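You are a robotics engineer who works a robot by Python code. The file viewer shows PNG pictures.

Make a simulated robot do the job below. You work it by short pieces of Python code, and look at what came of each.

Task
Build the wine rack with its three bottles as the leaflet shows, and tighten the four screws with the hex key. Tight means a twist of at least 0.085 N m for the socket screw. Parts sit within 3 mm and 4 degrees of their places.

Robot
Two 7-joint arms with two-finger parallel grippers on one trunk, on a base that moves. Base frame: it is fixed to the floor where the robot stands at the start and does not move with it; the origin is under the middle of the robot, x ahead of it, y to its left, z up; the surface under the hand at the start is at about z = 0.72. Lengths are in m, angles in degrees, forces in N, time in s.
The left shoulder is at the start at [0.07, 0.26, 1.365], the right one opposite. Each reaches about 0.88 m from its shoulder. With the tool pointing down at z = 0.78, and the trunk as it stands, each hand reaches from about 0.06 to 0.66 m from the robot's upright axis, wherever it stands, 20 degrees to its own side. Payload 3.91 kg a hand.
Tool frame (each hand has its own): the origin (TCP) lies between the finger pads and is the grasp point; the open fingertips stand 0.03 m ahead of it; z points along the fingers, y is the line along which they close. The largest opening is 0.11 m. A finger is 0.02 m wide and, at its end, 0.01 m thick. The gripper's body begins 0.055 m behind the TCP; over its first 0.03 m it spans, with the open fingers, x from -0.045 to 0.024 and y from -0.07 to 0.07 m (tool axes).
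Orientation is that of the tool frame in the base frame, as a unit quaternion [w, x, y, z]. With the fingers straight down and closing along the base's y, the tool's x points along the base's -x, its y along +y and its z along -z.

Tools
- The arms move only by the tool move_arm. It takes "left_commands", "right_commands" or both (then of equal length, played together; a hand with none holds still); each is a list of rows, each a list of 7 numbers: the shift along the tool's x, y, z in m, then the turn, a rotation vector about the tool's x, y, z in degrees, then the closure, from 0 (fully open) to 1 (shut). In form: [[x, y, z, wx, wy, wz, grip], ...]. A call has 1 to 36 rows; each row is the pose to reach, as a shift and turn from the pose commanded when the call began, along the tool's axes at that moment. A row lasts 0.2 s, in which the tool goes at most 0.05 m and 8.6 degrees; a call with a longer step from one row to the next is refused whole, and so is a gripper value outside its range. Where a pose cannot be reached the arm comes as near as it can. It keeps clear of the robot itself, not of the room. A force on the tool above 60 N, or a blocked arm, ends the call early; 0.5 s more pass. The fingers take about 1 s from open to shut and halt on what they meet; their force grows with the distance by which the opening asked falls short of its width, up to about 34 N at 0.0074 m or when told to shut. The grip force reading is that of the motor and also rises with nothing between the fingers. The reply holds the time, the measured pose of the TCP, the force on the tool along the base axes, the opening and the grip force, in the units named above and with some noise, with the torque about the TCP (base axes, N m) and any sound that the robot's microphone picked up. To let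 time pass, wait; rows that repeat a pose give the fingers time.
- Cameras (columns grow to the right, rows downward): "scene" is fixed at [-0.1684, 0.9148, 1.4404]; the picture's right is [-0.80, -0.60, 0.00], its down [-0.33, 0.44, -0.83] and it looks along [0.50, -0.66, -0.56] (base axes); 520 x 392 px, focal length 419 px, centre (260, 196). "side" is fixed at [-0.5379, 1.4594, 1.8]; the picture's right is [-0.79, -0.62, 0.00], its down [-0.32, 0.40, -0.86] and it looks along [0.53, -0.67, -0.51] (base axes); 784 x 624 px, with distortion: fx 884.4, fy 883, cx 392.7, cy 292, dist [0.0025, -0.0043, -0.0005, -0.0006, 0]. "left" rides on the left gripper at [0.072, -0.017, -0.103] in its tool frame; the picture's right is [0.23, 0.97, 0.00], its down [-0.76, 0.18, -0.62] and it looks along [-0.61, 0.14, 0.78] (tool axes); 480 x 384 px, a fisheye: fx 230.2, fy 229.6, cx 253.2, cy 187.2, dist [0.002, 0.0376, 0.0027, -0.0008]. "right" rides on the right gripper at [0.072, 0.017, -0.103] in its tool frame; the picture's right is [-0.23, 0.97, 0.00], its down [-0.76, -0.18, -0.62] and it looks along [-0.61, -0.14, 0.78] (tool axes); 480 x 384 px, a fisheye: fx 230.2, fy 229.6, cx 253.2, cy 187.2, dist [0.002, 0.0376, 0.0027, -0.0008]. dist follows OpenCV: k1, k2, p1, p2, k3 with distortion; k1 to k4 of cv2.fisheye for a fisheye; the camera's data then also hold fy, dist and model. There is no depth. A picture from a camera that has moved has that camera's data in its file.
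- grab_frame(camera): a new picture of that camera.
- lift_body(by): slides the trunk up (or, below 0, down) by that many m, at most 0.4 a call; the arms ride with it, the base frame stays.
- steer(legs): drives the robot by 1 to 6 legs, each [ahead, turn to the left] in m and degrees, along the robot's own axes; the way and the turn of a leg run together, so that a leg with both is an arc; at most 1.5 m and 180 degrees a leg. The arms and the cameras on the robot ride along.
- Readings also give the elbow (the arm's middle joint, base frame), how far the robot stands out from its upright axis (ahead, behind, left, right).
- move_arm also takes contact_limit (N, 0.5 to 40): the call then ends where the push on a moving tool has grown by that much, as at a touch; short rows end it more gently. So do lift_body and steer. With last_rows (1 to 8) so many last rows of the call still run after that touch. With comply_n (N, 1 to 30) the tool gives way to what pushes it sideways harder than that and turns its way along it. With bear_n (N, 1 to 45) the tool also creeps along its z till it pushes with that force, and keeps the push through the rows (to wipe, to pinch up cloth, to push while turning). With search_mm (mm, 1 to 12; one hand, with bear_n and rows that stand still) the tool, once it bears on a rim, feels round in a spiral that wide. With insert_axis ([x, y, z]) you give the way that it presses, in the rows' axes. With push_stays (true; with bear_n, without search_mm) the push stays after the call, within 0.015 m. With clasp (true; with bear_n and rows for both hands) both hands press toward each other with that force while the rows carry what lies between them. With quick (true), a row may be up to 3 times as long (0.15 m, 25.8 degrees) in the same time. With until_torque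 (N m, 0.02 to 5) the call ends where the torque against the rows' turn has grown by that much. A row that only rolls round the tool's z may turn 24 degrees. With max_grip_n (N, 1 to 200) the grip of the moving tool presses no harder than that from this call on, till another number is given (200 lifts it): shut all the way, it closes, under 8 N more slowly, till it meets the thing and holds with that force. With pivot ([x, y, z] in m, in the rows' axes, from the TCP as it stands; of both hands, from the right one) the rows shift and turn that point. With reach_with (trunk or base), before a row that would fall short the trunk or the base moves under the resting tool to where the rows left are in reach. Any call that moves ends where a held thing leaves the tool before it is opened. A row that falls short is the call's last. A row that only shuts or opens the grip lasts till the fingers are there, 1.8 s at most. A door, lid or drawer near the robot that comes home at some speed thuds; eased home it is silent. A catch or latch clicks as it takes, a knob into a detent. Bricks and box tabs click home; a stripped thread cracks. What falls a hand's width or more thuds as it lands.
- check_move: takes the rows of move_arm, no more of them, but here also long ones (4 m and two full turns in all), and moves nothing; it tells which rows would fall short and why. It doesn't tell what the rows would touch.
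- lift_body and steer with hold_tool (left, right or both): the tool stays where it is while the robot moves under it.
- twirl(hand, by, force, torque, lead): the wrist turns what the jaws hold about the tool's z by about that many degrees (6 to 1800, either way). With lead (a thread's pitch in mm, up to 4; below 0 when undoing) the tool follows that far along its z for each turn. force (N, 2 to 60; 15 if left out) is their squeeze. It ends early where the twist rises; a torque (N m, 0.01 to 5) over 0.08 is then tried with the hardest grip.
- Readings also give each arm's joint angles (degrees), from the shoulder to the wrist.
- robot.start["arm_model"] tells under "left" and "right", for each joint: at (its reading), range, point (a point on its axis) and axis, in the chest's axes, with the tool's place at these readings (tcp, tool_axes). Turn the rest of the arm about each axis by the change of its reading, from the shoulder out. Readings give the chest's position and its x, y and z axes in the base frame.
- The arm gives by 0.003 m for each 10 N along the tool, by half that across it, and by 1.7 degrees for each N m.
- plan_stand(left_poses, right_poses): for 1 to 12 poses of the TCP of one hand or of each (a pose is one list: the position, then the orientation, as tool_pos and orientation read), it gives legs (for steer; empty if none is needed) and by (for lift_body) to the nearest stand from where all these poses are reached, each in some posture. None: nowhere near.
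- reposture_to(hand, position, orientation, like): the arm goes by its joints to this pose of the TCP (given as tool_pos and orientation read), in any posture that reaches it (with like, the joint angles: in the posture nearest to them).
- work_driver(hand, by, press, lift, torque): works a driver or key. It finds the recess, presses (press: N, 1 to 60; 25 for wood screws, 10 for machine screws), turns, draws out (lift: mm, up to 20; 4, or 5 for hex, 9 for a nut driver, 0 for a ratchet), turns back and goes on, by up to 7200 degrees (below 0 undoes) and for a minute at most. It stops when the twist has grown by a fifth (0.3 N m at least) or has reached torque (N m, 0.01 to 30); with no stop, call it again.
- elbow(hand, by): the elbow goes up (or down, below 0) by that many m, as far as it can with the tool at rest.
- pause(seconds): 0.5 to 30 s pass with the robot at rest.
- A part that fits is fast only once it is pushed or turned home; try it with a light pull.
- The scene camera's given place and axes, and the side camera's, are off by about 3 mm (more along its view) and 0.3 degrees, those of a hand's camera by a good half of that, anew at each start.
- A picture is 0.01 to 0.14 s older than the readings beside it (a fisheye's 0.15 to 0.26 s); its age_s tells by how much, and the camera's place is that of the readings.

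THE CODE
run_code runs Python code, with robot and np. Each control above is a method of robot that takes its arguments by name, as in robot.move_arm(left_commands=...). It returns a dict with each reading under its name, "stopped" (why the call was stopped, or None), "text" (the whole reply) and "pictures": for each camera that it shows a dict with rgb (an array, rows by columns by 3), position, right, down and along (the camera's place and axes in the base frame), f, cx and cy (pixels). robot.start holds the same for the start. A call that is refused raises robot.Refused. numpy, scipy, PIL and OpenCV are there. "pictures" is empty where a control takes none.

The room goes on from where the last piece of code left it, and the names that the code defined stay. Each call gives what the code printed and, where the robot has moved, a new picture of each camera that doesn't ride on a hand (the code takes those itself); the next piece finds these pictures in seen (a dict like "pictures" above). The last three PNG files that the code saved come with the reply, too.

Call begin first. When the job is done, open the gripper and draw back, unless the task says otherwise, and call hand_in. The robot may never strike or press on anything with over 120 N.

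Request:
begin()

```text
The code runs in /workdir/runs/start0.
t: 0.0
left_tool_pos: [0.531, 0.243, 1.0584]
left_orientation: [0.0, 0.001, 1.0, 0.001]
left_contact_force: [-0.6, -0.6, 0.0]
left_ft_torque: [0.01, 0.03, 0.03]
left_finger_gap: 0.11
left_gripper_force: 0.1
left_joint angles: [88.5, 32.8, -95.8, 96.8, -83.5, -2.0, 154.0]
left_elbow: [0.4038, 0.4389, 1.3543]
right_tool_pos: [0.3803, -0.0747, 1.07]
right_orientation: [0.0, 0.001, 1.0, 0.0]
right_contact_force: [0.4, -0.6, -0.3]
right_ft_torque: [-0.02, 0.0, 0.02]
right_finger_gap: 0.1101
right_gripper_force: 0.0
right_joint angles: [90.8, 10.1, -97.2, 123.8, -83.6, -3.3, -156.6]
right_elbow: [0.4489, -0.2962, 1.3664]
trunk travel left (down, up): [-0.875, 0.065]
robot x, y, heading: [0.0004, -0.0015, 0.1]
stands out: [0.588, 0.284, 0.509, 0.367]
chest position: [-0.0002, 0.0008, 1.3654]
chest axes: [[1.0, 0.0, -0.0002], [0.0, 1.0, -0.0001], [0.0002, 0.0001, 1.0]]
at 0 s; pictures: scene, side
```

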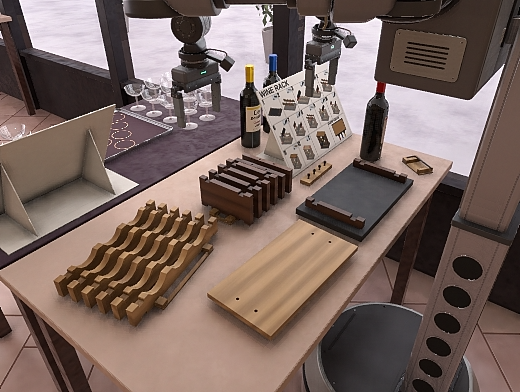

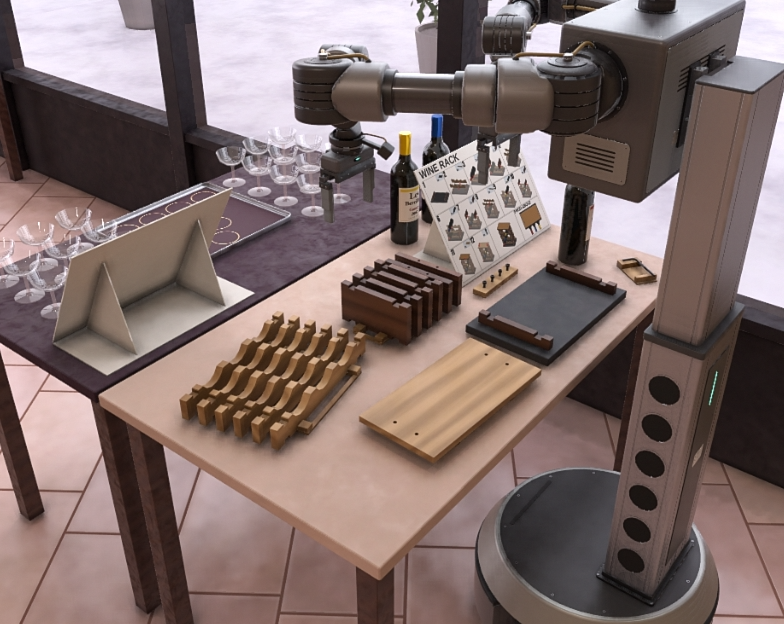

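```python
from PIL import Image
import cv2, os, json
print(robot.start.keys())
print(robot.start['arm_model'])
print([m for m in dir(robot) if not m.startswith('_')])
def save(img,name,scale=1):
    im=Image.fromarray(img)
    if scale!=1: im=im.resize((int(im.width*scale),int(im.height*scale)),Image.LANCZOS)
    im.save(name)
L=robot.grab_frame(camera='left'); R=robot.grab_frame(camera='right')
print(L.keys(), L['text'])
pl=L['pictures']['left']; pr=R['pictures']['right']
print({k:v for k,v in pl.items() if k!='rgb'})
save(pl['rgb'],'l.png',2); save(pr['rgb'],'r.png',2)
sd=robot.start['pictures']['side']
print({k:v for k,v in sd.items() if k!='rgb'})
save(sd['rgb'][120:300,390:570],'leaf.png',6)
```

```text
dict_keys(['stopped', 'text', 't', 'left_tool_pos', 'left_orientation', 'left_contact_force', 'left_ft_torque', 'left_finger_gap', 'left_gripper_force', 'left_joint angles', 'left_elbow', 'right_tool_pos', 'right_orientation', 'right_contact_force', 'right_ft_torque', 'right_finger_gap', 'right_gripper_force', 'right_joint angles', 'right_elbow', 'trunk travel left (down, up)', 'robot x, y, heading', 'stands out', 'chest position', 'chest axes', 'pictures', 'arm_model'])
{'left': {'at': [88.53, 32.79, -95.84, 96.81, -83.54, -2.01, 153.97], 'range': [[-66.0, 170.0], [-23.0, 147.0], [-147.0, 147.0], [2.0, 144.0], [-84.0, 84.0], [-115.0, 115.0], [-172.0, 172.0]], 'point': [[0.0697, 0.1877, 0.0001], [0.0697, 0.26, 0.0001], [0.1651, 0.3215, -0.0023], [0.4044, 0.439, -0.0116], [0.5326, 0.245, -0.0387], [0.5302, 0.2438, -0.1162], [0.5302, 0.2438, -0.1712]], 'axis': [[0.0, -1.0, -0.0001], [0.0255, -0.0001, 0.9997], [-0.8404, -0.5415, 0.0214], [-0.0805, 0.0857, -0.9931], [-0.8981, -0.4385, 0.0349], [-0.4388, 0.8986, -0.0001], [-0.0003, 0.0, 1.0]], 'slides': [False, False, False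, False, False, False, False], 'tcp': [0.5302, 0.2438, -0.3062], 'tool_axes': [[-1.0, 0.0, -0.0003], [0.0, 1.0, 0.0], [0.0003, 0.0, -1.0]]}, 'right': {'at': [90.77, 10.12, -97.21, 123.81, -83.65, -3.3, -156.57], 'range': [[-66.0, 170.0], [-23.0, 147.0], [-147.0, 147.0], [2.0, 144.0], [-84.0, 84.0], [-115.0, 115.0], [-172.0, 172.0]], 'point': [[0.0697, -0.1879, 0.0001], [0.0697, -0.2603, 0.0001], [0.1815, -0.2802, 0.0016], [0.4477, -0.2965, 0.0013], [0.3829, -0.0731, -0.0259], [0.3788, -0.0749, -0.1033], [0.3788, -0.0748, -0.1583]], 'axis': [[0.0, -1.0, -0.0001], [0.0137, 0.0001, -0.9999], [0.9843, -0.1757, 0.0135], [0.0085, 0.1235, 0.9923], [0.9159, 0.3974, -0.0573], [-0.398, 0.9174, 0.0007], [0.0, 0.0007, -1.0]], 'slides': [False, False, False, False, False, False, False], 'tcp': [0.3788, -0.0747, -0.2933], 'tool_axes': [[-1.0, -0.0004, 0.0], [-0.0004, 1.0, 0.0007], [0.0, 0.0007, -1.0]]}}
['Refused', 'start']
dict_keys(['stopped', 'text', 'taken', 'pictures']) taken
{'position': array([0.4581, 0.2253, 1.1612]), 'right': array([-2.284e-01,  9.736e-01, -3.000e-04]), 'down': array([0.7613, 0.1788, 0.6233]), 'along': array([ 0.6069,  0.1421, -0.782 ]), 'f': 230.2, 'cx': 253.2, 'cy': 187.2, 'fy': 229.6, 'dist': array([ 0.002 ,  0.0376,  0.0027, -0.0008]), 'model': 'fisheye', 'age_s': 0.227}
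{'position': array([-0.5379,  1.4594,  1.8   ]), 'right': array([-0.7854, -0.619 ,  0.    ]), 'down': array([-0.3174,  0.4027, -0.8585]), 'along': array([ 0.5314, -0.6743, -0.5128]), 'f': 884.4, 'cx': 392.7, 'cy': 292.0, 'fy': 883.0, 'dist': array([ 0.0025, -0.0043, -0.0005, -0.0006,  0.    ]), 'model': 'radial', 'age_s': 0.06}
at 0 s; pictures: l.png, r.png, leaf.png
```

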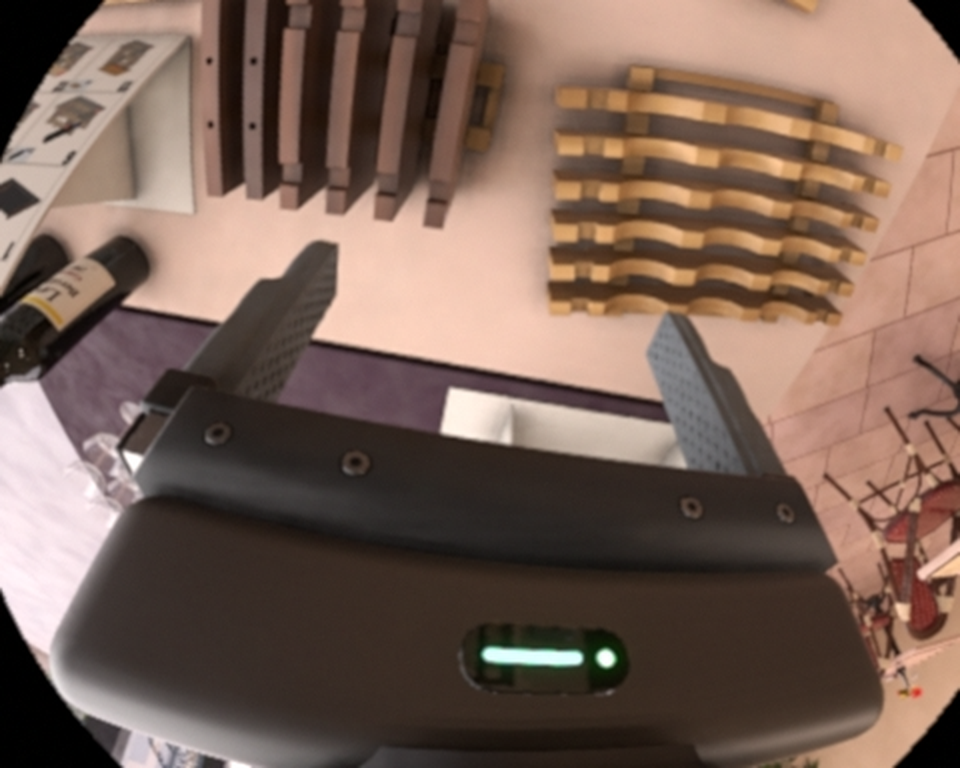

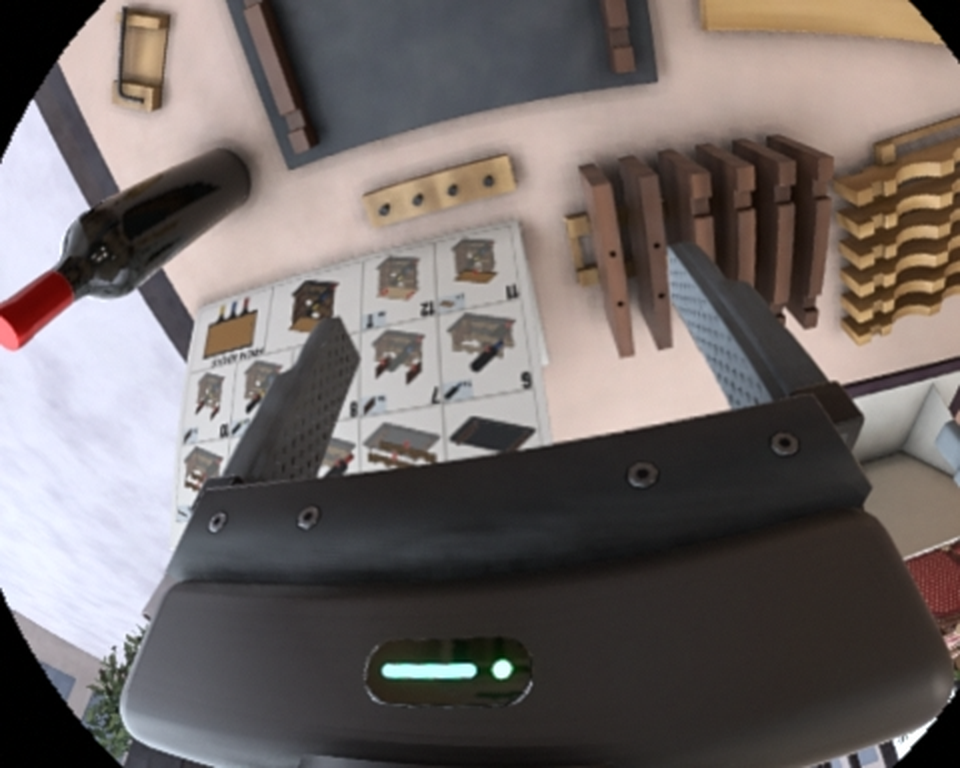

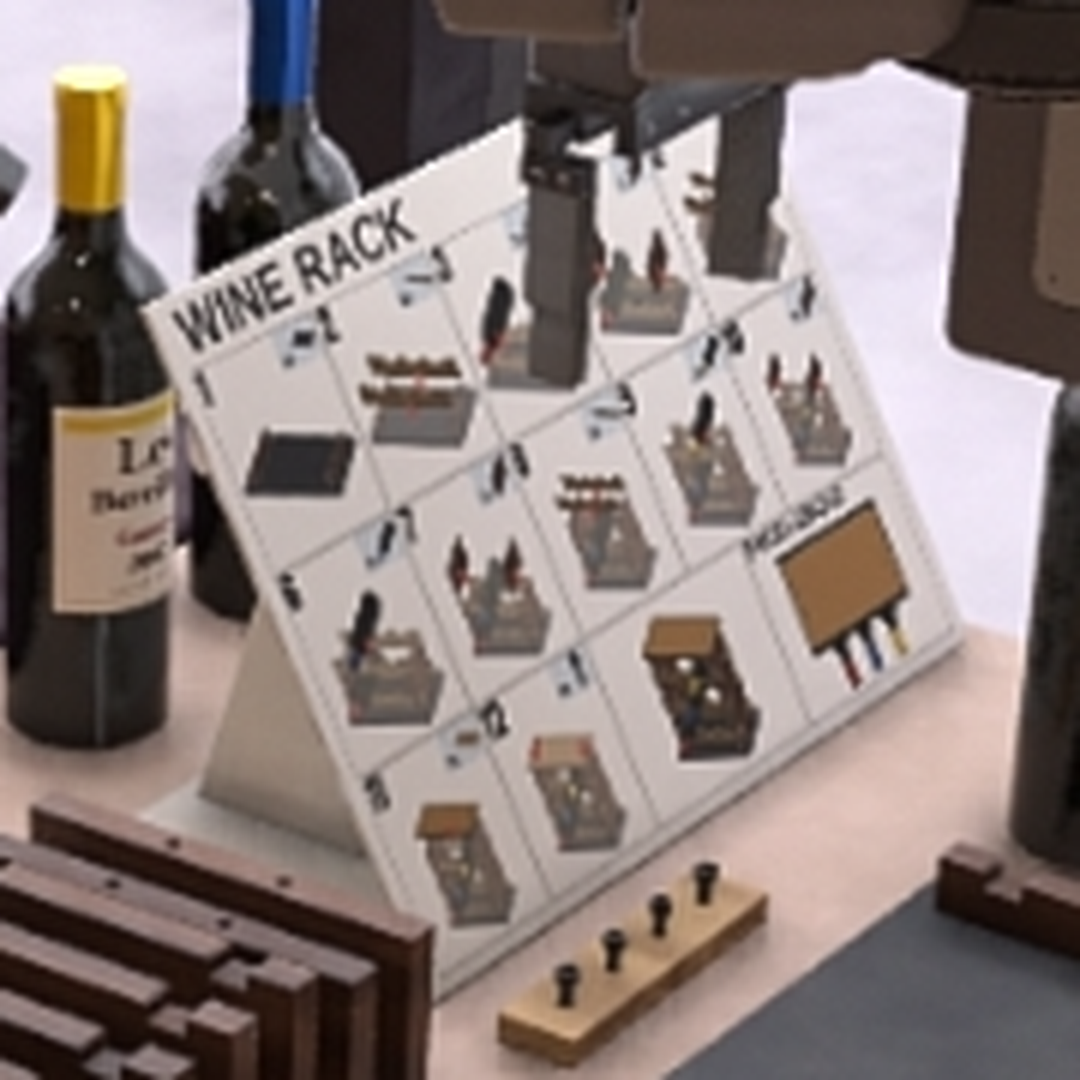

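```python
from scipy.spatial.transform import Rotation as Rot, Slerp
from PIL import ImageDraw
np.set_printoptions(precision=4,suppress=True,linewidth=160)
def ray(p,u,v):
    f=p['f']; fy=p.get('fy',f); K=np.array([[f,0,p['cx']],[0,fy,p['cy']],[0,0,1.]])
    pts=np.array([[[u,v]]],float)
    m=p.get('model')
    if m=='fisheye':
        xd=(u-p['cx'])/f; yd=(v-p['cy'])/fy; td=np.hypot(xd,yd); k=p['dist']; t=td
        for _ in range(20):
            g=t*(1+k[0]*t**2+k[1]*t**4+k[2]*t**6+k[3]*t**8)-td
            dg=1+3*k[0]*t**2+5*k[1]*t**4+7*k[2]*t**6+9*k[3]*t**8
            t-=g/dg
        d=np.array([np.sin(t)*xd/max(td,1e-9),np.sin(t)*yd/max(td,1e-9),np.cos(t)])
    elif m=='radial':
        x,y=cv2.undistortPoints(pts,K,np.array(p['dist']))[0,0]; d=np.array([x,y,1])
    else: d=np.array([(u-p['cx'])/f,(v-p['cy'])/fy,1])
    d=d[0]*np.array(p['right'])+d[1]*np.array(p['down'])+d[2]*np.array(p['along'])
    return np.array(p['position'],float),d/np.linalg.norm(d)
def onz(p,u,v,z):
    o,d=ray(p,u,v); return o+d*(z-o[2])/d[2]
def proj(p,X):
    X=np.asarray(X,float); sh=X.shape; X=X.reshape(-1,3)-np.array(p['position'])
    c=np.stack([X@np.array(p['right']),X@np.array(p['down']),X@np.array(p['along'])],1)
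    f=p['f']; fy=p.get('fy',f); m=p.get('model')
    if m=='fisheye':
        r=np.hypot(c[:,0],c[:,1]); t=np.arctan2(r,c[:,2]); k=p['dist']
        td=t*(1+k[0]*t**2+k[1]*t**4+k[2]*t**6+k[3]*t**8); s=td/np.maximum(r,1e-12)
        x=c[:,0]*s; y=c[:,1]*s
    else:
        x=c[:,0]/c[:,2]; y=c[:,1]/c[:,2]
        if m=='radial':
            k1,k2,p1,p2,k3=p['dist']; r2=x*x+y*y; g=1+k1*r2+k2*r2**2+k3*r2**3
            x,y=x*g+2*p1*x*y+p2*(r2+2*x*x), y*g+p1*(r2+2*y*y)+2*p2*x*y
    return np.stack([f*x+p['cx'],fy*y+p['cy']],1).reshape(sh[:-1]+(2,))
def tri(obs):
    A=np.zeros((3,3)); b=np.zeros(3); rs=[]
    for p,u,v in obs:
        o,d=ray(p,u,v); M=np.eye(3)-np.outer(d,d); A+=M; b+=M@o; rs.append((o,M))
    X=np.linalg.solve(A,b)
    return X,[round(float(np.linalg.norm(M@(X-o)))*1000,2) for o,M in rs]
sc=robot.start['pictures']['scene']
print({k:v for k,v in sc.items() if k!='rgb'})
for n,(u,v) in dict(t1=(100,396),t2=(381,572),t3=(392,228),lf_bl=(462,287),lf_br=(550,227),base1=(466,330),base2=(548,364),base3=(627,294),top1=(360,419),top2=(433,461),top3=(541,372),top4=(470,340),red=(573,258),yel=(404,238),key=(636,272)).items():
    print(n,onz(sd,u,v,0.72))
print(tri([(sd,414,171),(sc,257,90)]))
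print(tri([(sd,404,132),(sc,250,66)]))
print(tri([(sd,437,115),(sc,273,55)]))
print(tri([(sd,381,572),(sc,0,0)]))
print(tri([(sd,100,395),(sc,0,273)]))
```

```text
{'position': array([-0.1684,  0.9148,  1.4404]), 'right': array([-0.7978, -0.603 ,  0.    ]), 'down': array([-0.3349,  0.4431, -0.8315]), 'along': array([ 0.5014, -0.6634, -0.5555]), 'f': 419.4, 'cx': 260.0, 'cy': 196.0, 'age_s': 0.074}
t1 [0.7881 0.7167 0.72  ]
t2 [0.0688 0.7187 0.72  ]
t3 [ 0.7924 -0.2256  0.72  ]
lf_bl [ 0.4649 -0.0823  0.72  ]
lf_br [ 0.4591 -0.496   0.72  ]
base1 [0.3513 0.068  0.72  ]
base2 [0.1432 0.0693 0.72  ]
base3 [ 0.1388 -0.2975  0.72  ]
top1 [0.3358 0.452  0.72  ]
top2 [0.1556 0.4619 0.72  ]
top3 [0.1403 0.1032 0.72  ]
top4 [0.322  0.0956 0.72  ]
red [ 0.3253 -0.3776  0.72  ]
yel [ 0.7309 -0.199   0.72  ]
key [ 0.1679 -0.4094  0.72  ]
(array([ 0.5598, -0.0223,  1.0172]), [7.31, 7.31])
(array([ 0.7515, -0.2336,  1.0025]), [6.71, 6.71])
(array([ 0.7183, -0.3267,  1.027 ]), [5.25, 5.25])
(array([-0.3363,  1.0878,  1.4272]), [101.71, 101.71])
(array([0.8305, 0.6922, 0.6856]), [1.72, 1.72])
at 0 s; pictures: none, as the robot has not moved
```

```python
S=dict(robot.start)
def q2R(q): return Rot.from_quat([q[1],q[2],q[3],q[0]]).as_matrix()
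def R2q(R):
    q=Rot.from_matrix(R).as_quat(); return [float(q[3]),float(q[0]),float(q[1]),float(q[2])]
def pose(h): return np.array(S[h+'_tool_pos'],float), q2R(S[h+'_orientation'])
def Rz(a): return Rot.from_euler('z',a,degrees=True).as_matrix()
def Ry(a): return Rot.from_euler('y',a,degrees=True).as_matrix()
def Rx(a): return Rot.from_euler('x',a,degrees=True).as_matrix()
RD=np.diag([-1.,1,-1])
GR={'left':0.,'right':0.}
CMD={h:pose(h) for h in GR}
def upd(r):
    for k,v in r.items():
        if k!='pictures': S[k]=v
    return r
def sync(h=None):
    for hh in ([h] if h else ['left','right']): CMD[hh]=pose(hh)
def rep(h):
    p,R=pose(h); e=Rot.from_matrix(R@RD.T).as_euler('xyz',degrees=True)
    print(h,'t',S['t'],'p',p,'rpy',e.round(1),'F',S[h+'_contact_force'],'T',S[h+'_ft_torque'],'gap',S[h+'_finger_gap'],'gf',S[h+'_gripper_force'],'| stop:',S['stopped'])
def mkrows(h,wps,step=0.04,astep=8.0,start=None):
    p0,R0=CMD[h] if start is None else start
    rows=[]; pc,Rc=p0,R0
    for (p,R,g) in wps:
        p=np.array(p,float); rv=Rot.from_matrix(Rc.T@R).as_rotvec()
        n=max(1,int(np.ceil(max(np.linalg.norm(p-pc)/step,np.degrees(np.linalg.norm(rv))/astep)-1e-9)))
        for i in range(1,n+1):
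            pi=pc+(p-pc)*i/n; Ri=Rc@Rot.from_rotvec(rv*i/n).as_matrix()
            rows.append([float(x) for x in list(R0.T@(pi-p0))+list(Rot.from_matrix(R0.T@Ri).as_rotvec(degrees=True))+[g]])
        pc,Rc=p,R
    return rows
def path(h,wps,step=0.04,astep=8.0,hold=0,quiet=False,**kw):
    rows=mkrows(h,wps,step,astep); rows+= [rows[-1]]*hold
    assert len(rows)<=36,len(rows)
    r=upd(robot.move_arm(**{h+'_commands':rows},**kw)); GR[h]=wps[-1][2]
    p,R=pose(h); pt,Rt=np.array(wps[-1][0],float),wps[-1][1]
    err=np.linalg.norm(p-pt); ae=np.degrees(Rot.from_matrix(R.T@Rt).magnitude())
    if r['stopped'] or err>0.006 or ae>3 or 'bear_n' in kw or 'comply_n' in kw:
        sync(h); print('  [resync] err',round(err,4),round(ae,1)); print('  ',[l for l in r['text'].split('\n') if not any(l.startswith(k) for k in ('left_','right_','chest','trunk','robot x','stands','t:'))])
    else: CMD[h]=(pt,Rt)
    if not quiet: rep(h)
    return r
def go(h,p=None,R=None,g=None,**kw):
    p=CMD[h][0] if p is None else p; R=CMD[h][1] if R is None else R; g=GR[h] if g is None else g
    return path(h,[(p,R,g)],**kw)
def chk(h,wps):
    rows=mkrows(h,wps,0.1,20); r=robot.check_move(**{h+'_commands':rows}); print(r['text']); return r
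PICS={}
def pic(cam,name=None,scale=2,sv=True):
    p=robot.grab_frame(camera=cam)['pictures'][cam]
    if cam in GR: p['tool']=pose(cam)
    if name:
        PICS[name]=p
        if sv: save(p['rgb'],name+'.png',scale)
    return p
chk('right',[([0.36,-0.17,1.12],Ry(-35)@RD,0)])
r=go('right',[0.36,-0.17,1.12],Ry(-35)@RD,hold=2)
print(r['text'])
p=pic('right','r1')
```

```text
right hand would fall short: row 2 (row 2: joint 4 at its end (1 is at the shoulder); short by 0.052 m and 17.0 degrees; the last pose is in reach with the trunk moved by -0.3 m; with reach_with the robot looks for a place from which the rows are in reach)
  [resync] err 0.0509 16.8
   ['right hand out of reach, approached as far as the arm can: row 3 (row 3: joint 4 at its end (1 is at the shoulder); short by 0.008 m and 3.0 degrees)', "right joints allow a turn about the tool's z of: [310.0, -30.0]"]
right t 1.3 p [ 0.3697 -0.1259  1.0964] rpy [  0.2 -18.2  -0. ] F [-0.1, 0.1, 0.3] T [0.05, 0.01, -0.01] gap 0.1101 gf 0.1 | stop: None
t: 1.3
left_tool_pos: [0.5313, 0.2427, 1.0579]
left_orientation: [0.0, 0.001, 1.0, 0.001]
left_contact_force: [0.4, 0.2, -0.1]
left_ft_torque: [0.03, -0.04, -0.04]
left_finger_gap: 0.11
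left_gripper_force: 0.1
left_joint angles: [88.4, 32.8, -95.9, 96.7, -83.5, -2.1, 153.9]
left_elbow: [0.4038, 0.4389, 1.3543]
right_tool_pos: [0.3697, -0.1259, 1.0964]
right_orientation: [0.158, 0.0, 0.987, 0.002]
right_contact_force: [-0.1, 0.1, 0.3]
right_ft_torque: [0.05, 0.01, -0.01]
right_finger_gap: 0.1101
right_gripper_force: 0.1
right_joint angles: [115.8, -0.3, -126.6, 143.7, -60.1, -23.6, -134.9]
right_elbow: [0.4178, -0.2335, 1.5132]
right hand out of reach, approached as far as the arm can: row 3 (row 3: joint 4 at its end (1 is at the shoulder); short by 0.008 m and 3.0 degrees)
right joints allow a turn about the tool's z of: [310.0, -30.0]
trunk travel left (down, up): [-0.875, 0.065]
robot x, y, heading: [0.0004, -0.0015, 0.1]
stands out: [0.589, 0.284, 0.508, 0.33]
chest position: [0.0005, -0.0027, 1.3652]
chest axes: [[1.0, 0.0, -0.0007], [0.0, 1.0, 0.0011], [0.0007, -0.0011, 1.0]]
at 1 s; pictures: scene, side, r1.png
```

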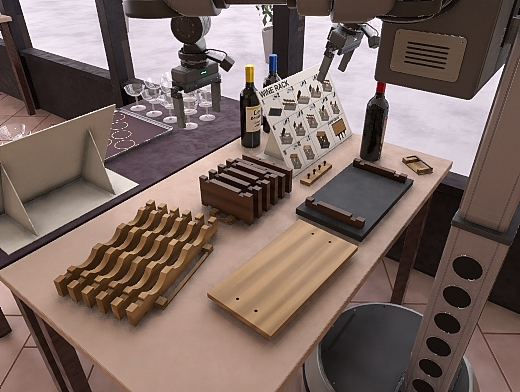

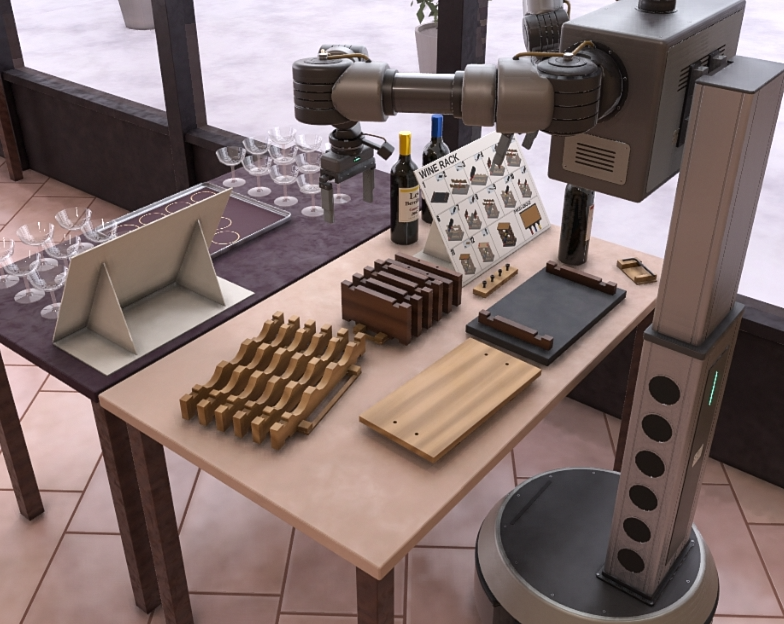

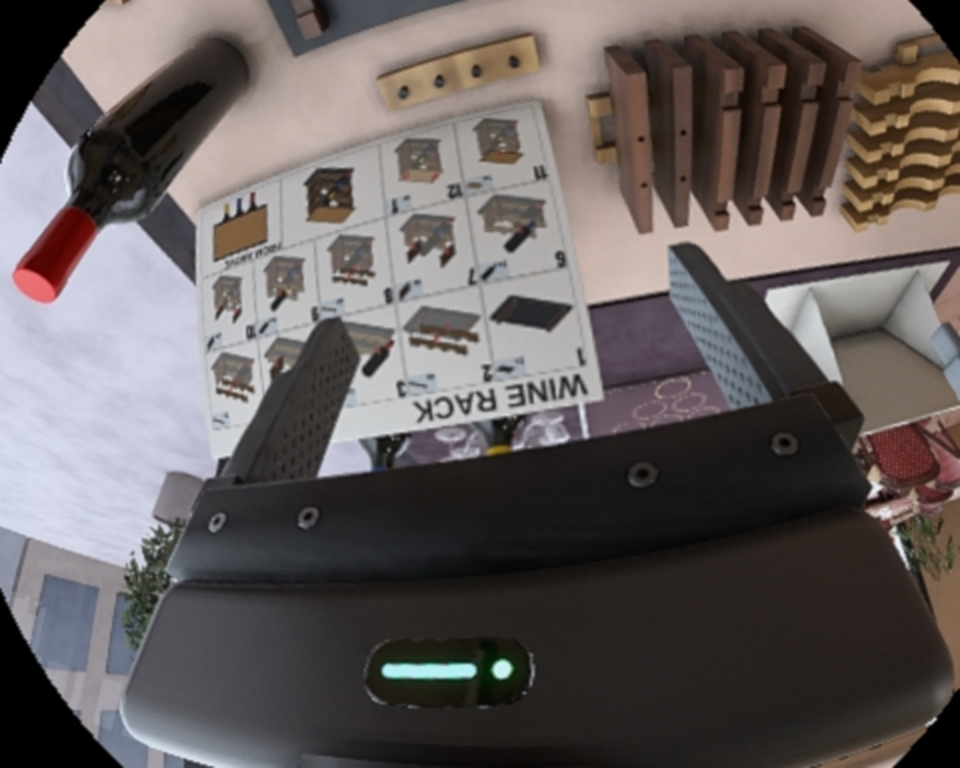

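```python
r1=PICS['r1']
LBL=tri([(r1,540/2,100/2),(sd,462.5,287)]);print(LBL)
LTL=tri([(r1,602/2,399/2),(sd,413.3,170.8)]);print(LTL)
LBR=tri([(r1,198/2,209/2),(sd,550.8,226.7)]);print(LBR)
print('red top',tri([(r1,35/2,284/2),(sc,382,84)]))
print('yel top',tri([(r1,498/2,452/2),(sd,405,132.5)]))
print('screw1',tri([(r1,514/2,62/2),(sd,390+567/6,120+972/6)]))
print('screw4',tri([(r1,403/2,93/2),(sd,390+705/6,120+870/6)]))
save(seen['side']['rgb'][120:300,390:570],'leaf.png',6)
```

```text
(array([ 0.4656, -0.0853,  0.7184]), [0.1, 0.1])
(array([ 0.6205, -0.0888,  0.9781]), [0.01, 0.01])
(array([ 0.4629, -0.5117,  0.7135]), [1.64, 1.64])
red top (array([ 0.3506, -0.4778,  0.9574]), [3.29, 3.29])
yel top (array([ 0.7296, -0.2072,  0.9876]), [23.92, 23.92])
screw1 (array([ 0.4131, -0.1022,  0.7427]), [1.73, 1.73])
screw4 (array([ 0.4151, -0.2084,  0.742 ]), [1.76, 1.76])
at 1 s; pictures: leaf.png
```

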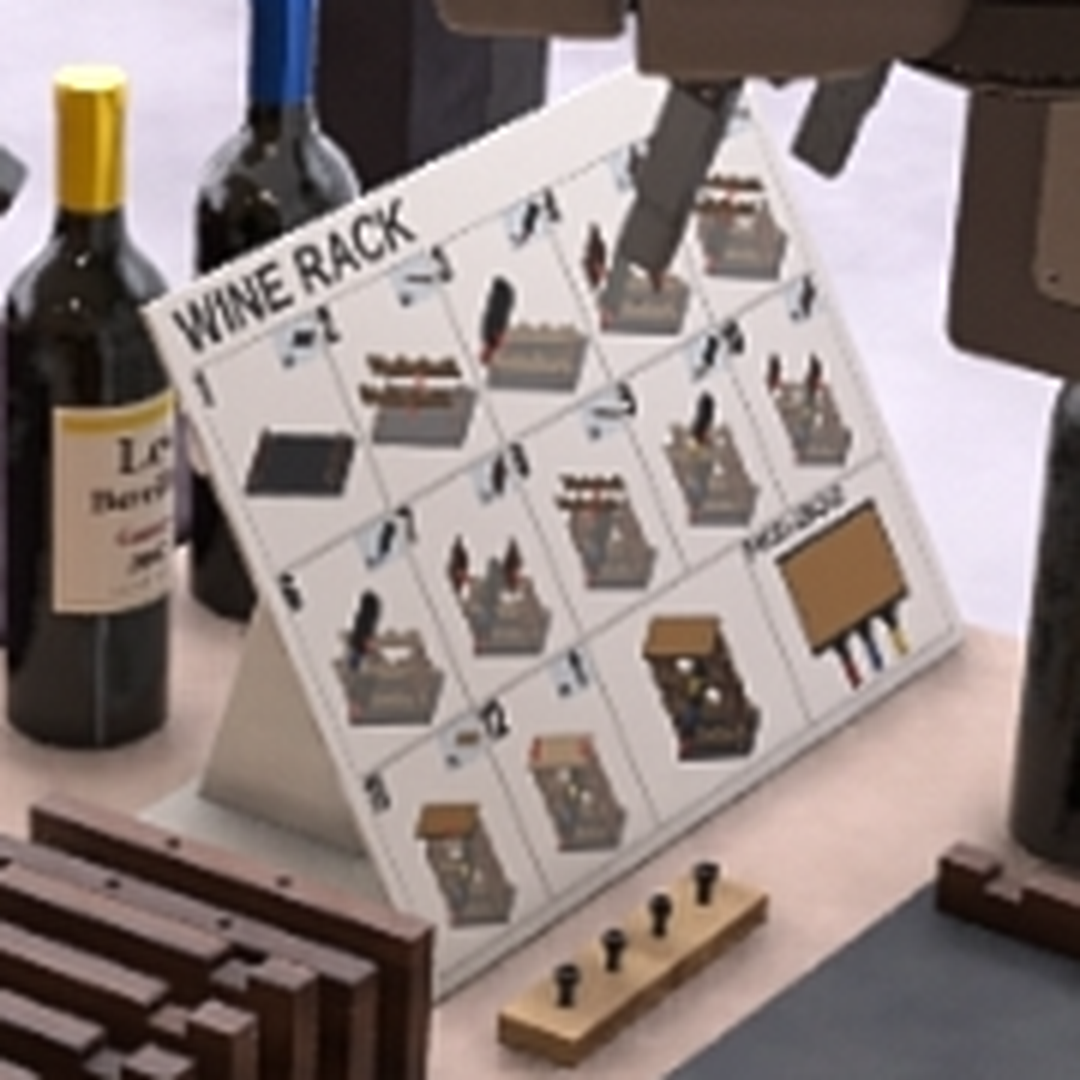

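```python
def plane_view(p,O,ex,ey,w,h,res):
    # image col along ex, row along ey, from corner O
    W=int(round(w/res)); H=int(round(h/res))
    a,b=np.meshgrid((np.arange(W)+.5)*res,(np.arange(H)+.5)*res)
    X=np.array(O)+a[...,None]*np.array(ex)+b[...,None]*np.array(ey)
    uv=proj(p,X).astype(np.float32)-0.5
    return cv2.remap(p['rgb'],uv[...,0],uv[...,1],cv2.INTER_CUBIC)
def ortho(p,z,x0,x1,y0,y1,res=0.001,grid=0.05,marks=()):
    # up = +x, left = +y
    im=Image.fromarray(plane_view(p,[x1,y1,z],[0,-1,0],[-1,0,0],y1-y0,x1-x0,res)); d=ImageDraw.Draw(im,'RGBA')
    if grid:
        for x in np.arange(np.ceil(x0/grid-1e-9)*grid,x1+1e-9,grid):
            r=(x1-x)/res; d.line([(0,r),(im.width,r)],fill=(0,255,255,70)); d.text((2,r),'%.3f'%x,fill=(0,0,255,255))
        for y in np.arange(np.ceil(y0/grid-1e-9)*grid,y1+1e-9,grid):
            c=(y1-y)/res; d.line([(c,0),(c,im.height)],fill=(0,255,255,70)); d.text((c+2,2),'%.3f'%y,fill=(0,0,255,255))
    for m in marks:
        c,r=(y1-m[1])/res,(x1-m[0])/res; d.line([(c-5,r),(c+5,r)],fill=(255,0,0,255)); d.line([(c,r-5),(c,r+5)],fill=(255,0,0,255))
    return im
ortho(seen['side'],0.72,0.0,0.9,-0.65,0.75,0.001).save('o1.png')
ortho(pr,0.72,0.1,0.7,-0.65,0.35,0.001).save('o2.png')
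```

```text
at 1 s; pictures: o1.png, o2.png
```

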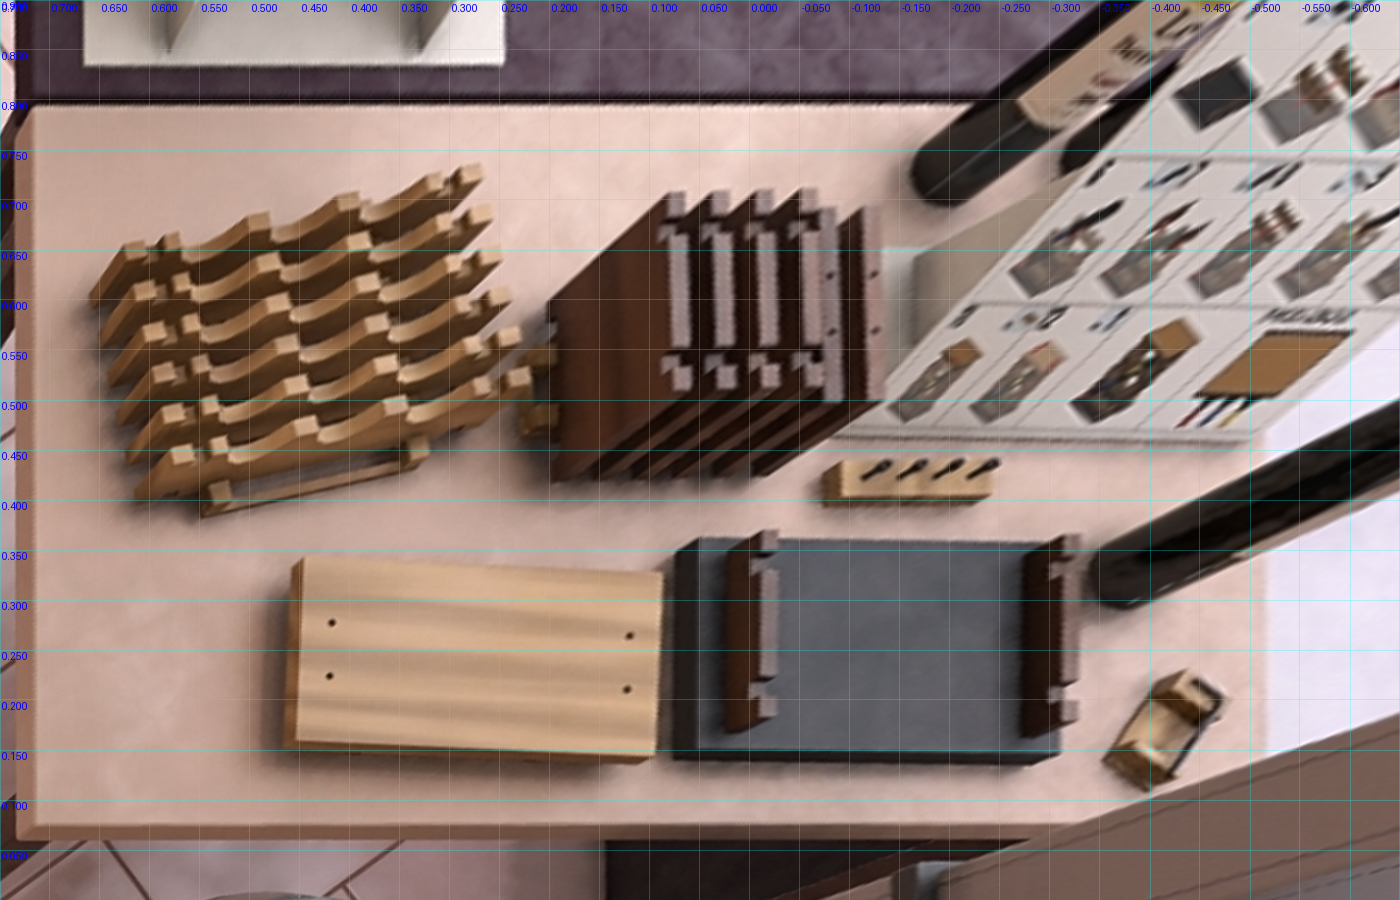

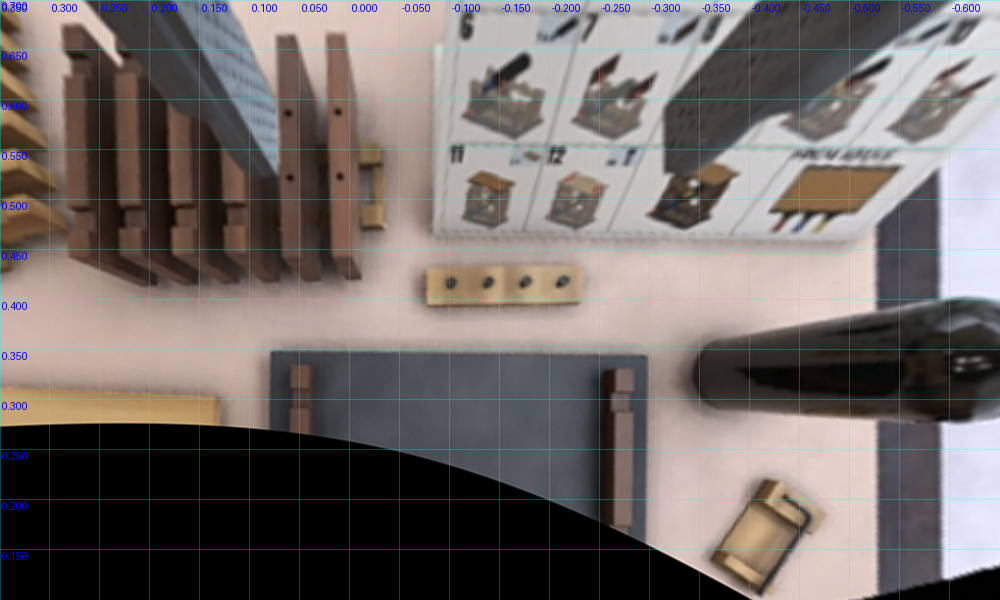

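```python
_path=path
def path(h,wps,step=0.04,astep=8.0,force=False,**kw):
    if not force:
        r=robot.check_move(**{h+'_commands':mkrows(h,wps,0.05,8.5)[:36]})
        if 'short' in r['text']:
            raise RuntimeError('NOT MOVED: '+r['text'])
    return _path(h,wps,step,astep,**kw)
CAMO={'left':np.array([0.072,-0.017,-0.103]),'right':np.array([0.072,0.017,-0.103])}
LO=np.array([0.617,-0.088,0.977]); Lx=np.array([-0.006,-1,0]); Ly=np.array([-0.5,0,-0.866]); Ln=np.array([-0.866,0.005,0.5])
def leafpose(a,b,dist,pitch,yaw):
    R=Rz(yaw)@Ry(-pitch)@RD
    d=R@np.array([-np.sin(np.radians(17)),-0.06,np.cos(np.radians(17))]); d/=np.linalg.norm(d)
    c=LO+a*Lx+b*Ly-d*dist
    p=c-R@CAMO['right']
    tips=[p+R@np.array([sx*0.01,sy*0.065,0.03]) for sx in(-1,1) for sy in (-1,1)]+[p+R@np.array([-0.045,sy*0.07,-0.055]) for sy in (-1,1)]
    print('cam',c,'tcp',p,'clear',min((t-LO)@Ln for t in tips).round(3))
    return p,R
p,R=leafpose(0.09,0.08,0.19,50,0)
chk('right',[([0.42,-0.15,1.03],Ry(-25)@RD,0),(p,R,0)])
p,R=leafpose(0.09,0.16,0.19,50,0)
chk('right',[([0.42,-0.15,1.03],Ry(-25)@RD,0),(p,R,0)])
p,R=leafpose(0.09,0.24,0.19,50,0)
chk('right',[([0.42,-0.15,1.03],Ry(-25)@RD,0),(p,R,0)])
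```

```text
cam [ 0.4019 -0.1666  0.9818] tcp [ 0.5271 -0.1836  0.9708] clear 0.043
every row is in reach
cam [ 0.3619 -0.1666  0.9125] tcp [ 0.4871 -0.1836  0.9015] clear 0.043
every row is in reach
cam [ 0.3219 -0.1666  0.8433] tcp [ 0.4471 -0.1836  0.8322] clear 0.043
right hand would fall short: row 4 (row 4: joint 3, 7 at its end (1 is at the shoulder); short by 0.022 m and 3.0 degrees; another posture of the arm reaches the last pose; with reach_with the robot looks for a place from which the rows are in reach)
at 1 s; pictures: scene, side
```

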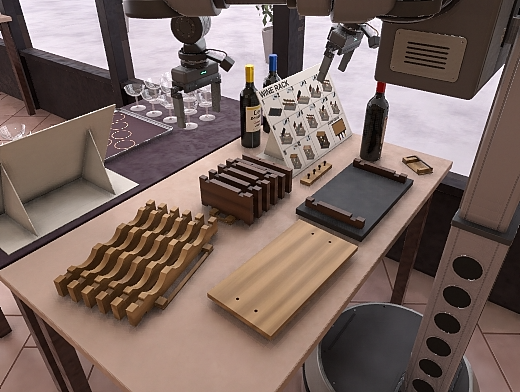

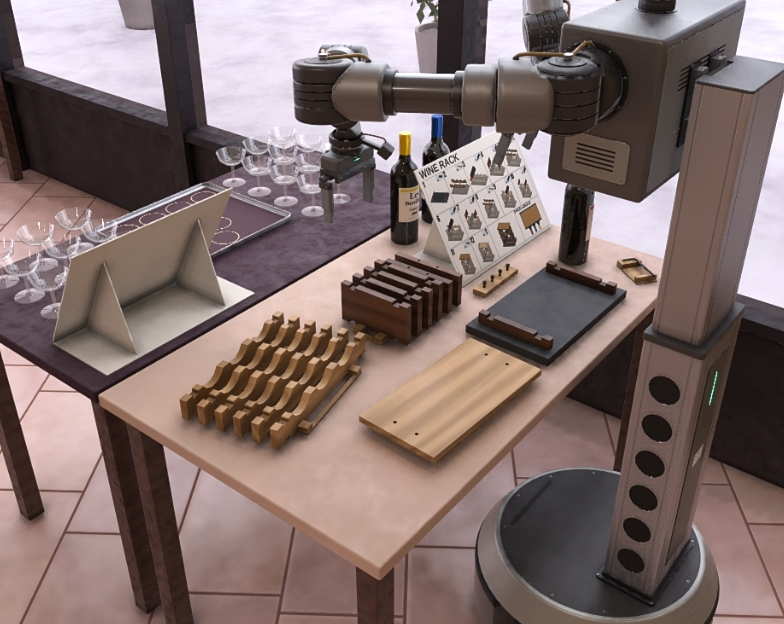

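```python
def leafimg(p,a0,a1,b0,b1,res=0.0002):
    return plane_view(p,LO+a0*Lx+b0*Ly,Lx,Ly,a1-a0,b1-b0,res)
p,R=leafpose(0.09,0.08,0.185,50,0)
path('right',[([0.42,-0.15,1.03],Ry(-25)@RD,0),(p,R,0)],hold=2)
robot.pause(seconds=0.5)
q=pic('right','lf1')
save(leafimg(q,0,0.26,0,0.21),'a.png')
print(S['right_joint angles'],S['right_elbow'])
```

```text
cam [ 0.4065 -0.1669  0.9799] tcp [ 0.5317 -0.1839  0.9688] clear 0.038
right t 3.7 p [ 0.527  -0.1833  0.9712] rpy [ -0.5 -50.4   0.7] F [-0.4, 0.0, -0.6] T [0.0, -0.01, 0.02] gap 0.1101 gf 0.0 | stop: None
[90.6, 11.3, -141.9, 115.2, -51.3, -68.9, -167.4] [0.4451, -0.315, 1.3425]
at 4 s; pictures: scene, side, lf1.png, a.png
```

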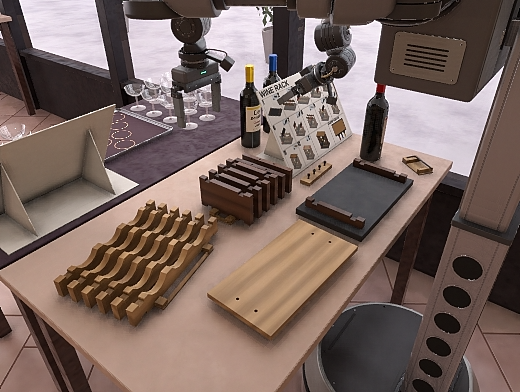

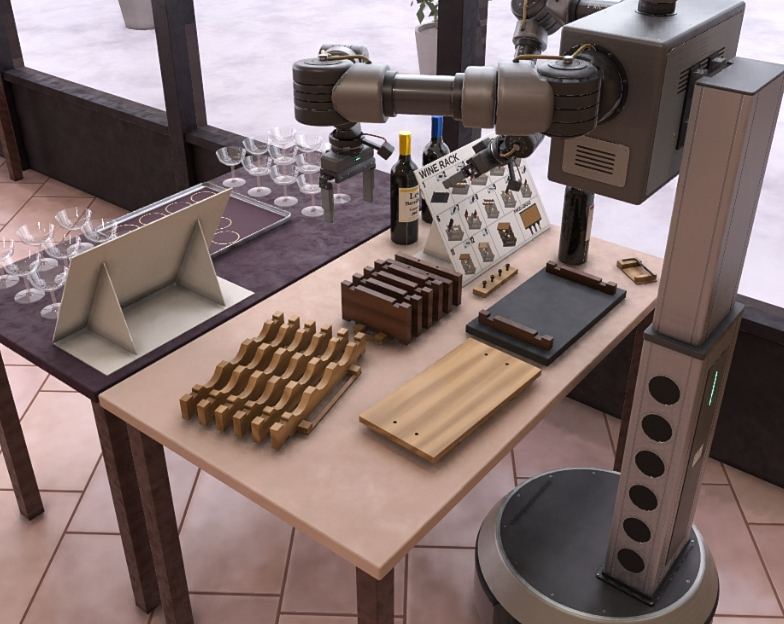

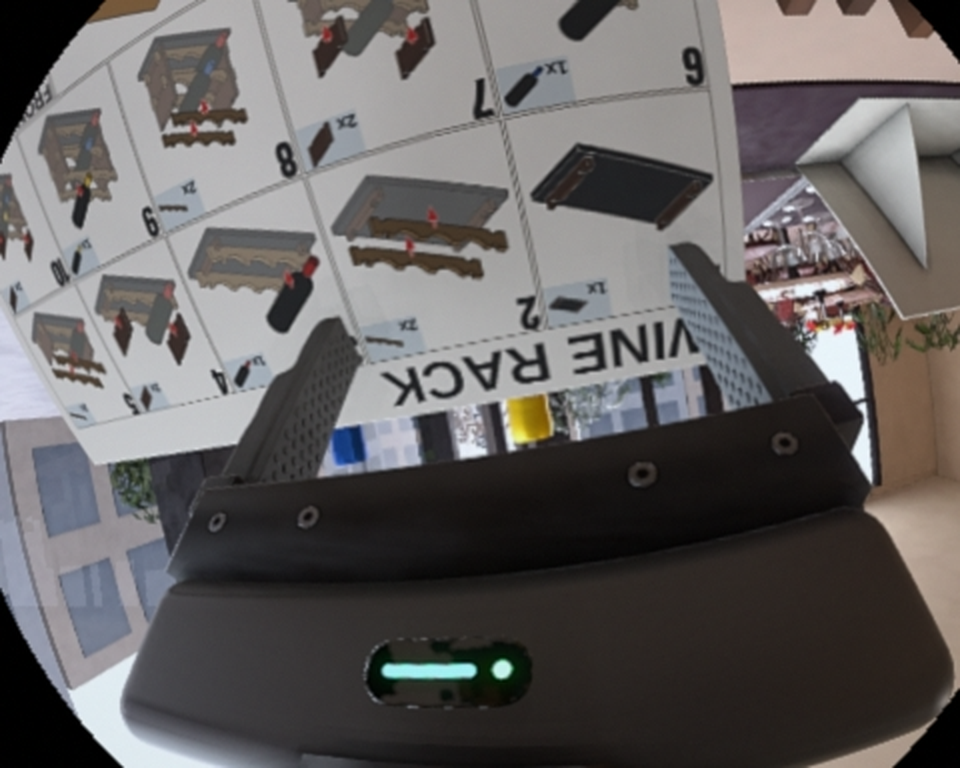

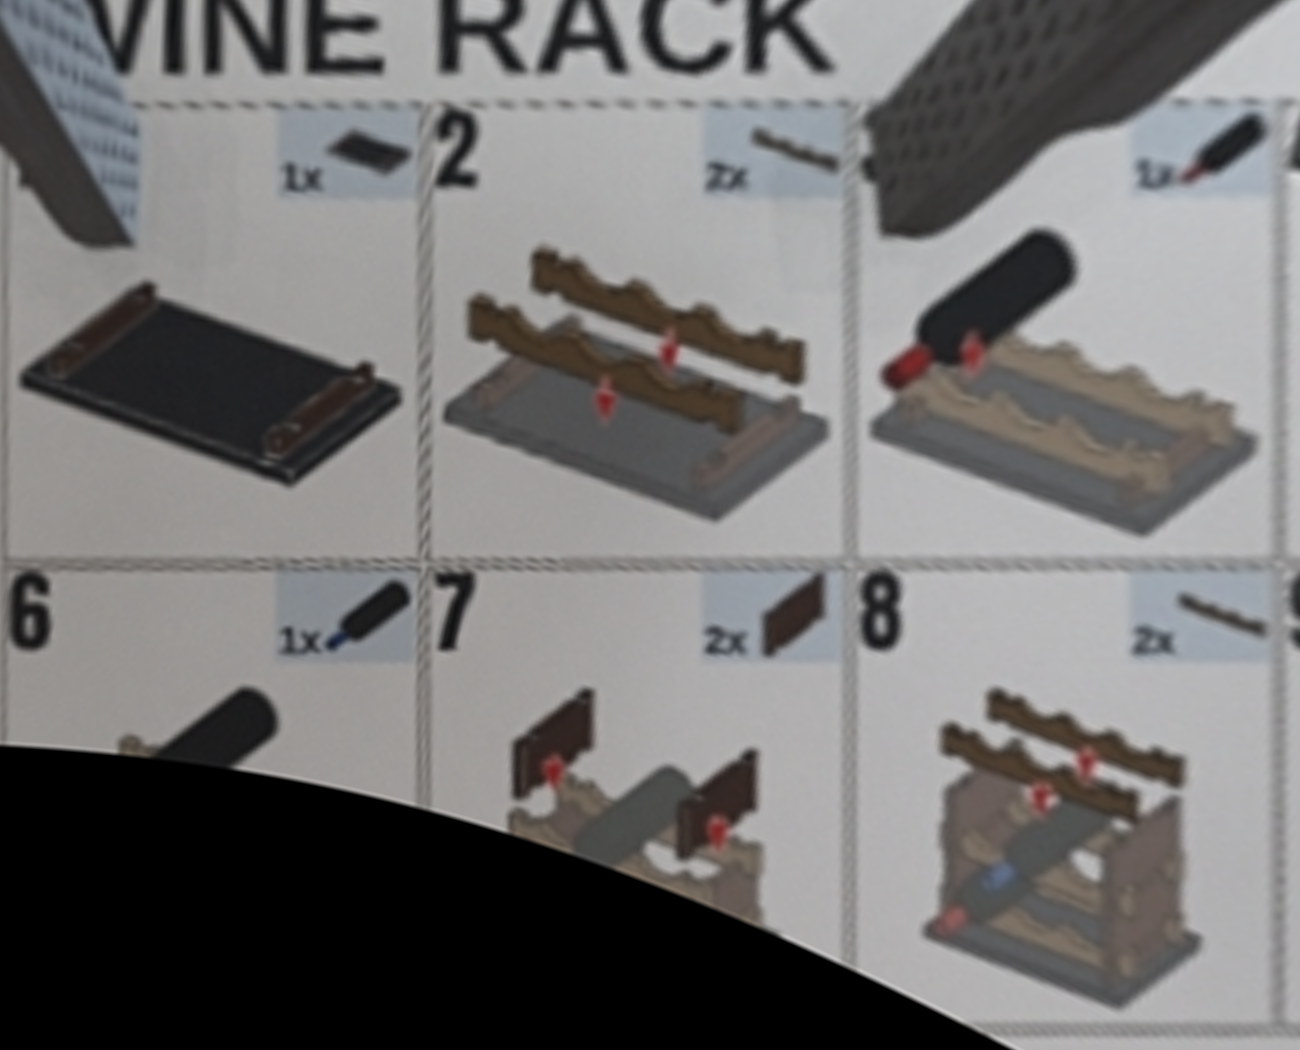

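```python
upd(robot.pause(seconds=0.5)); sync()
p,R=leafpose(0.27,0.085,0.18,45,-15)
go('right',p,R,hold=2); upd(robot.pause(seconds=0.5))
q=pic('right','lf2',sv=False)
save(leafimg(q,0.16,0.42,0.01,0.21),'a.png')
print(S['right_joint angles'],S['right_elbow'])
p,R=leafpose(0.27,0.17,0.18,45,-25)
go('right',p,R,hold=2); upd(robot.pause(seconds=0.5))
q=pic('right','lf3',sv=False)
save(leafimg(q,0.16,0.42,0.10,0.30),'b.png')
print(S['right_joint angles'],S['right_elbow'])
```

```text
cam [ 0.4224 -0.3065  0.9877] tcp [ 0.5376 -0.355   0.9658] clear 0.017
Traceback (most recent call last):
  File "code8", line 4, in <module>
    go('right',p,R,hold=2); upd(robot.pause(seconds=0.5))
    ~~^^^^^^^^^^^^^^^^^^^^
  File "code3", line 46, in go
    return path(h,[(p,R,g)],**kw)
  File "code6", line 7, in path
    raise RuntimeError('NOT MOVED: '+r['text'])
RuntimeError: NOT MOVED: right hand would fall short: row 2, 3, 4 (row 2: joint 3, 7 at its end (1 is at the shoulder); short by 0.024 m and 2.0 degrees; another posture of the arm reaches the last pose; with reach_with the robot looks for a place from which the rows are in reach)
at 5 s; pictures: scene, side
```

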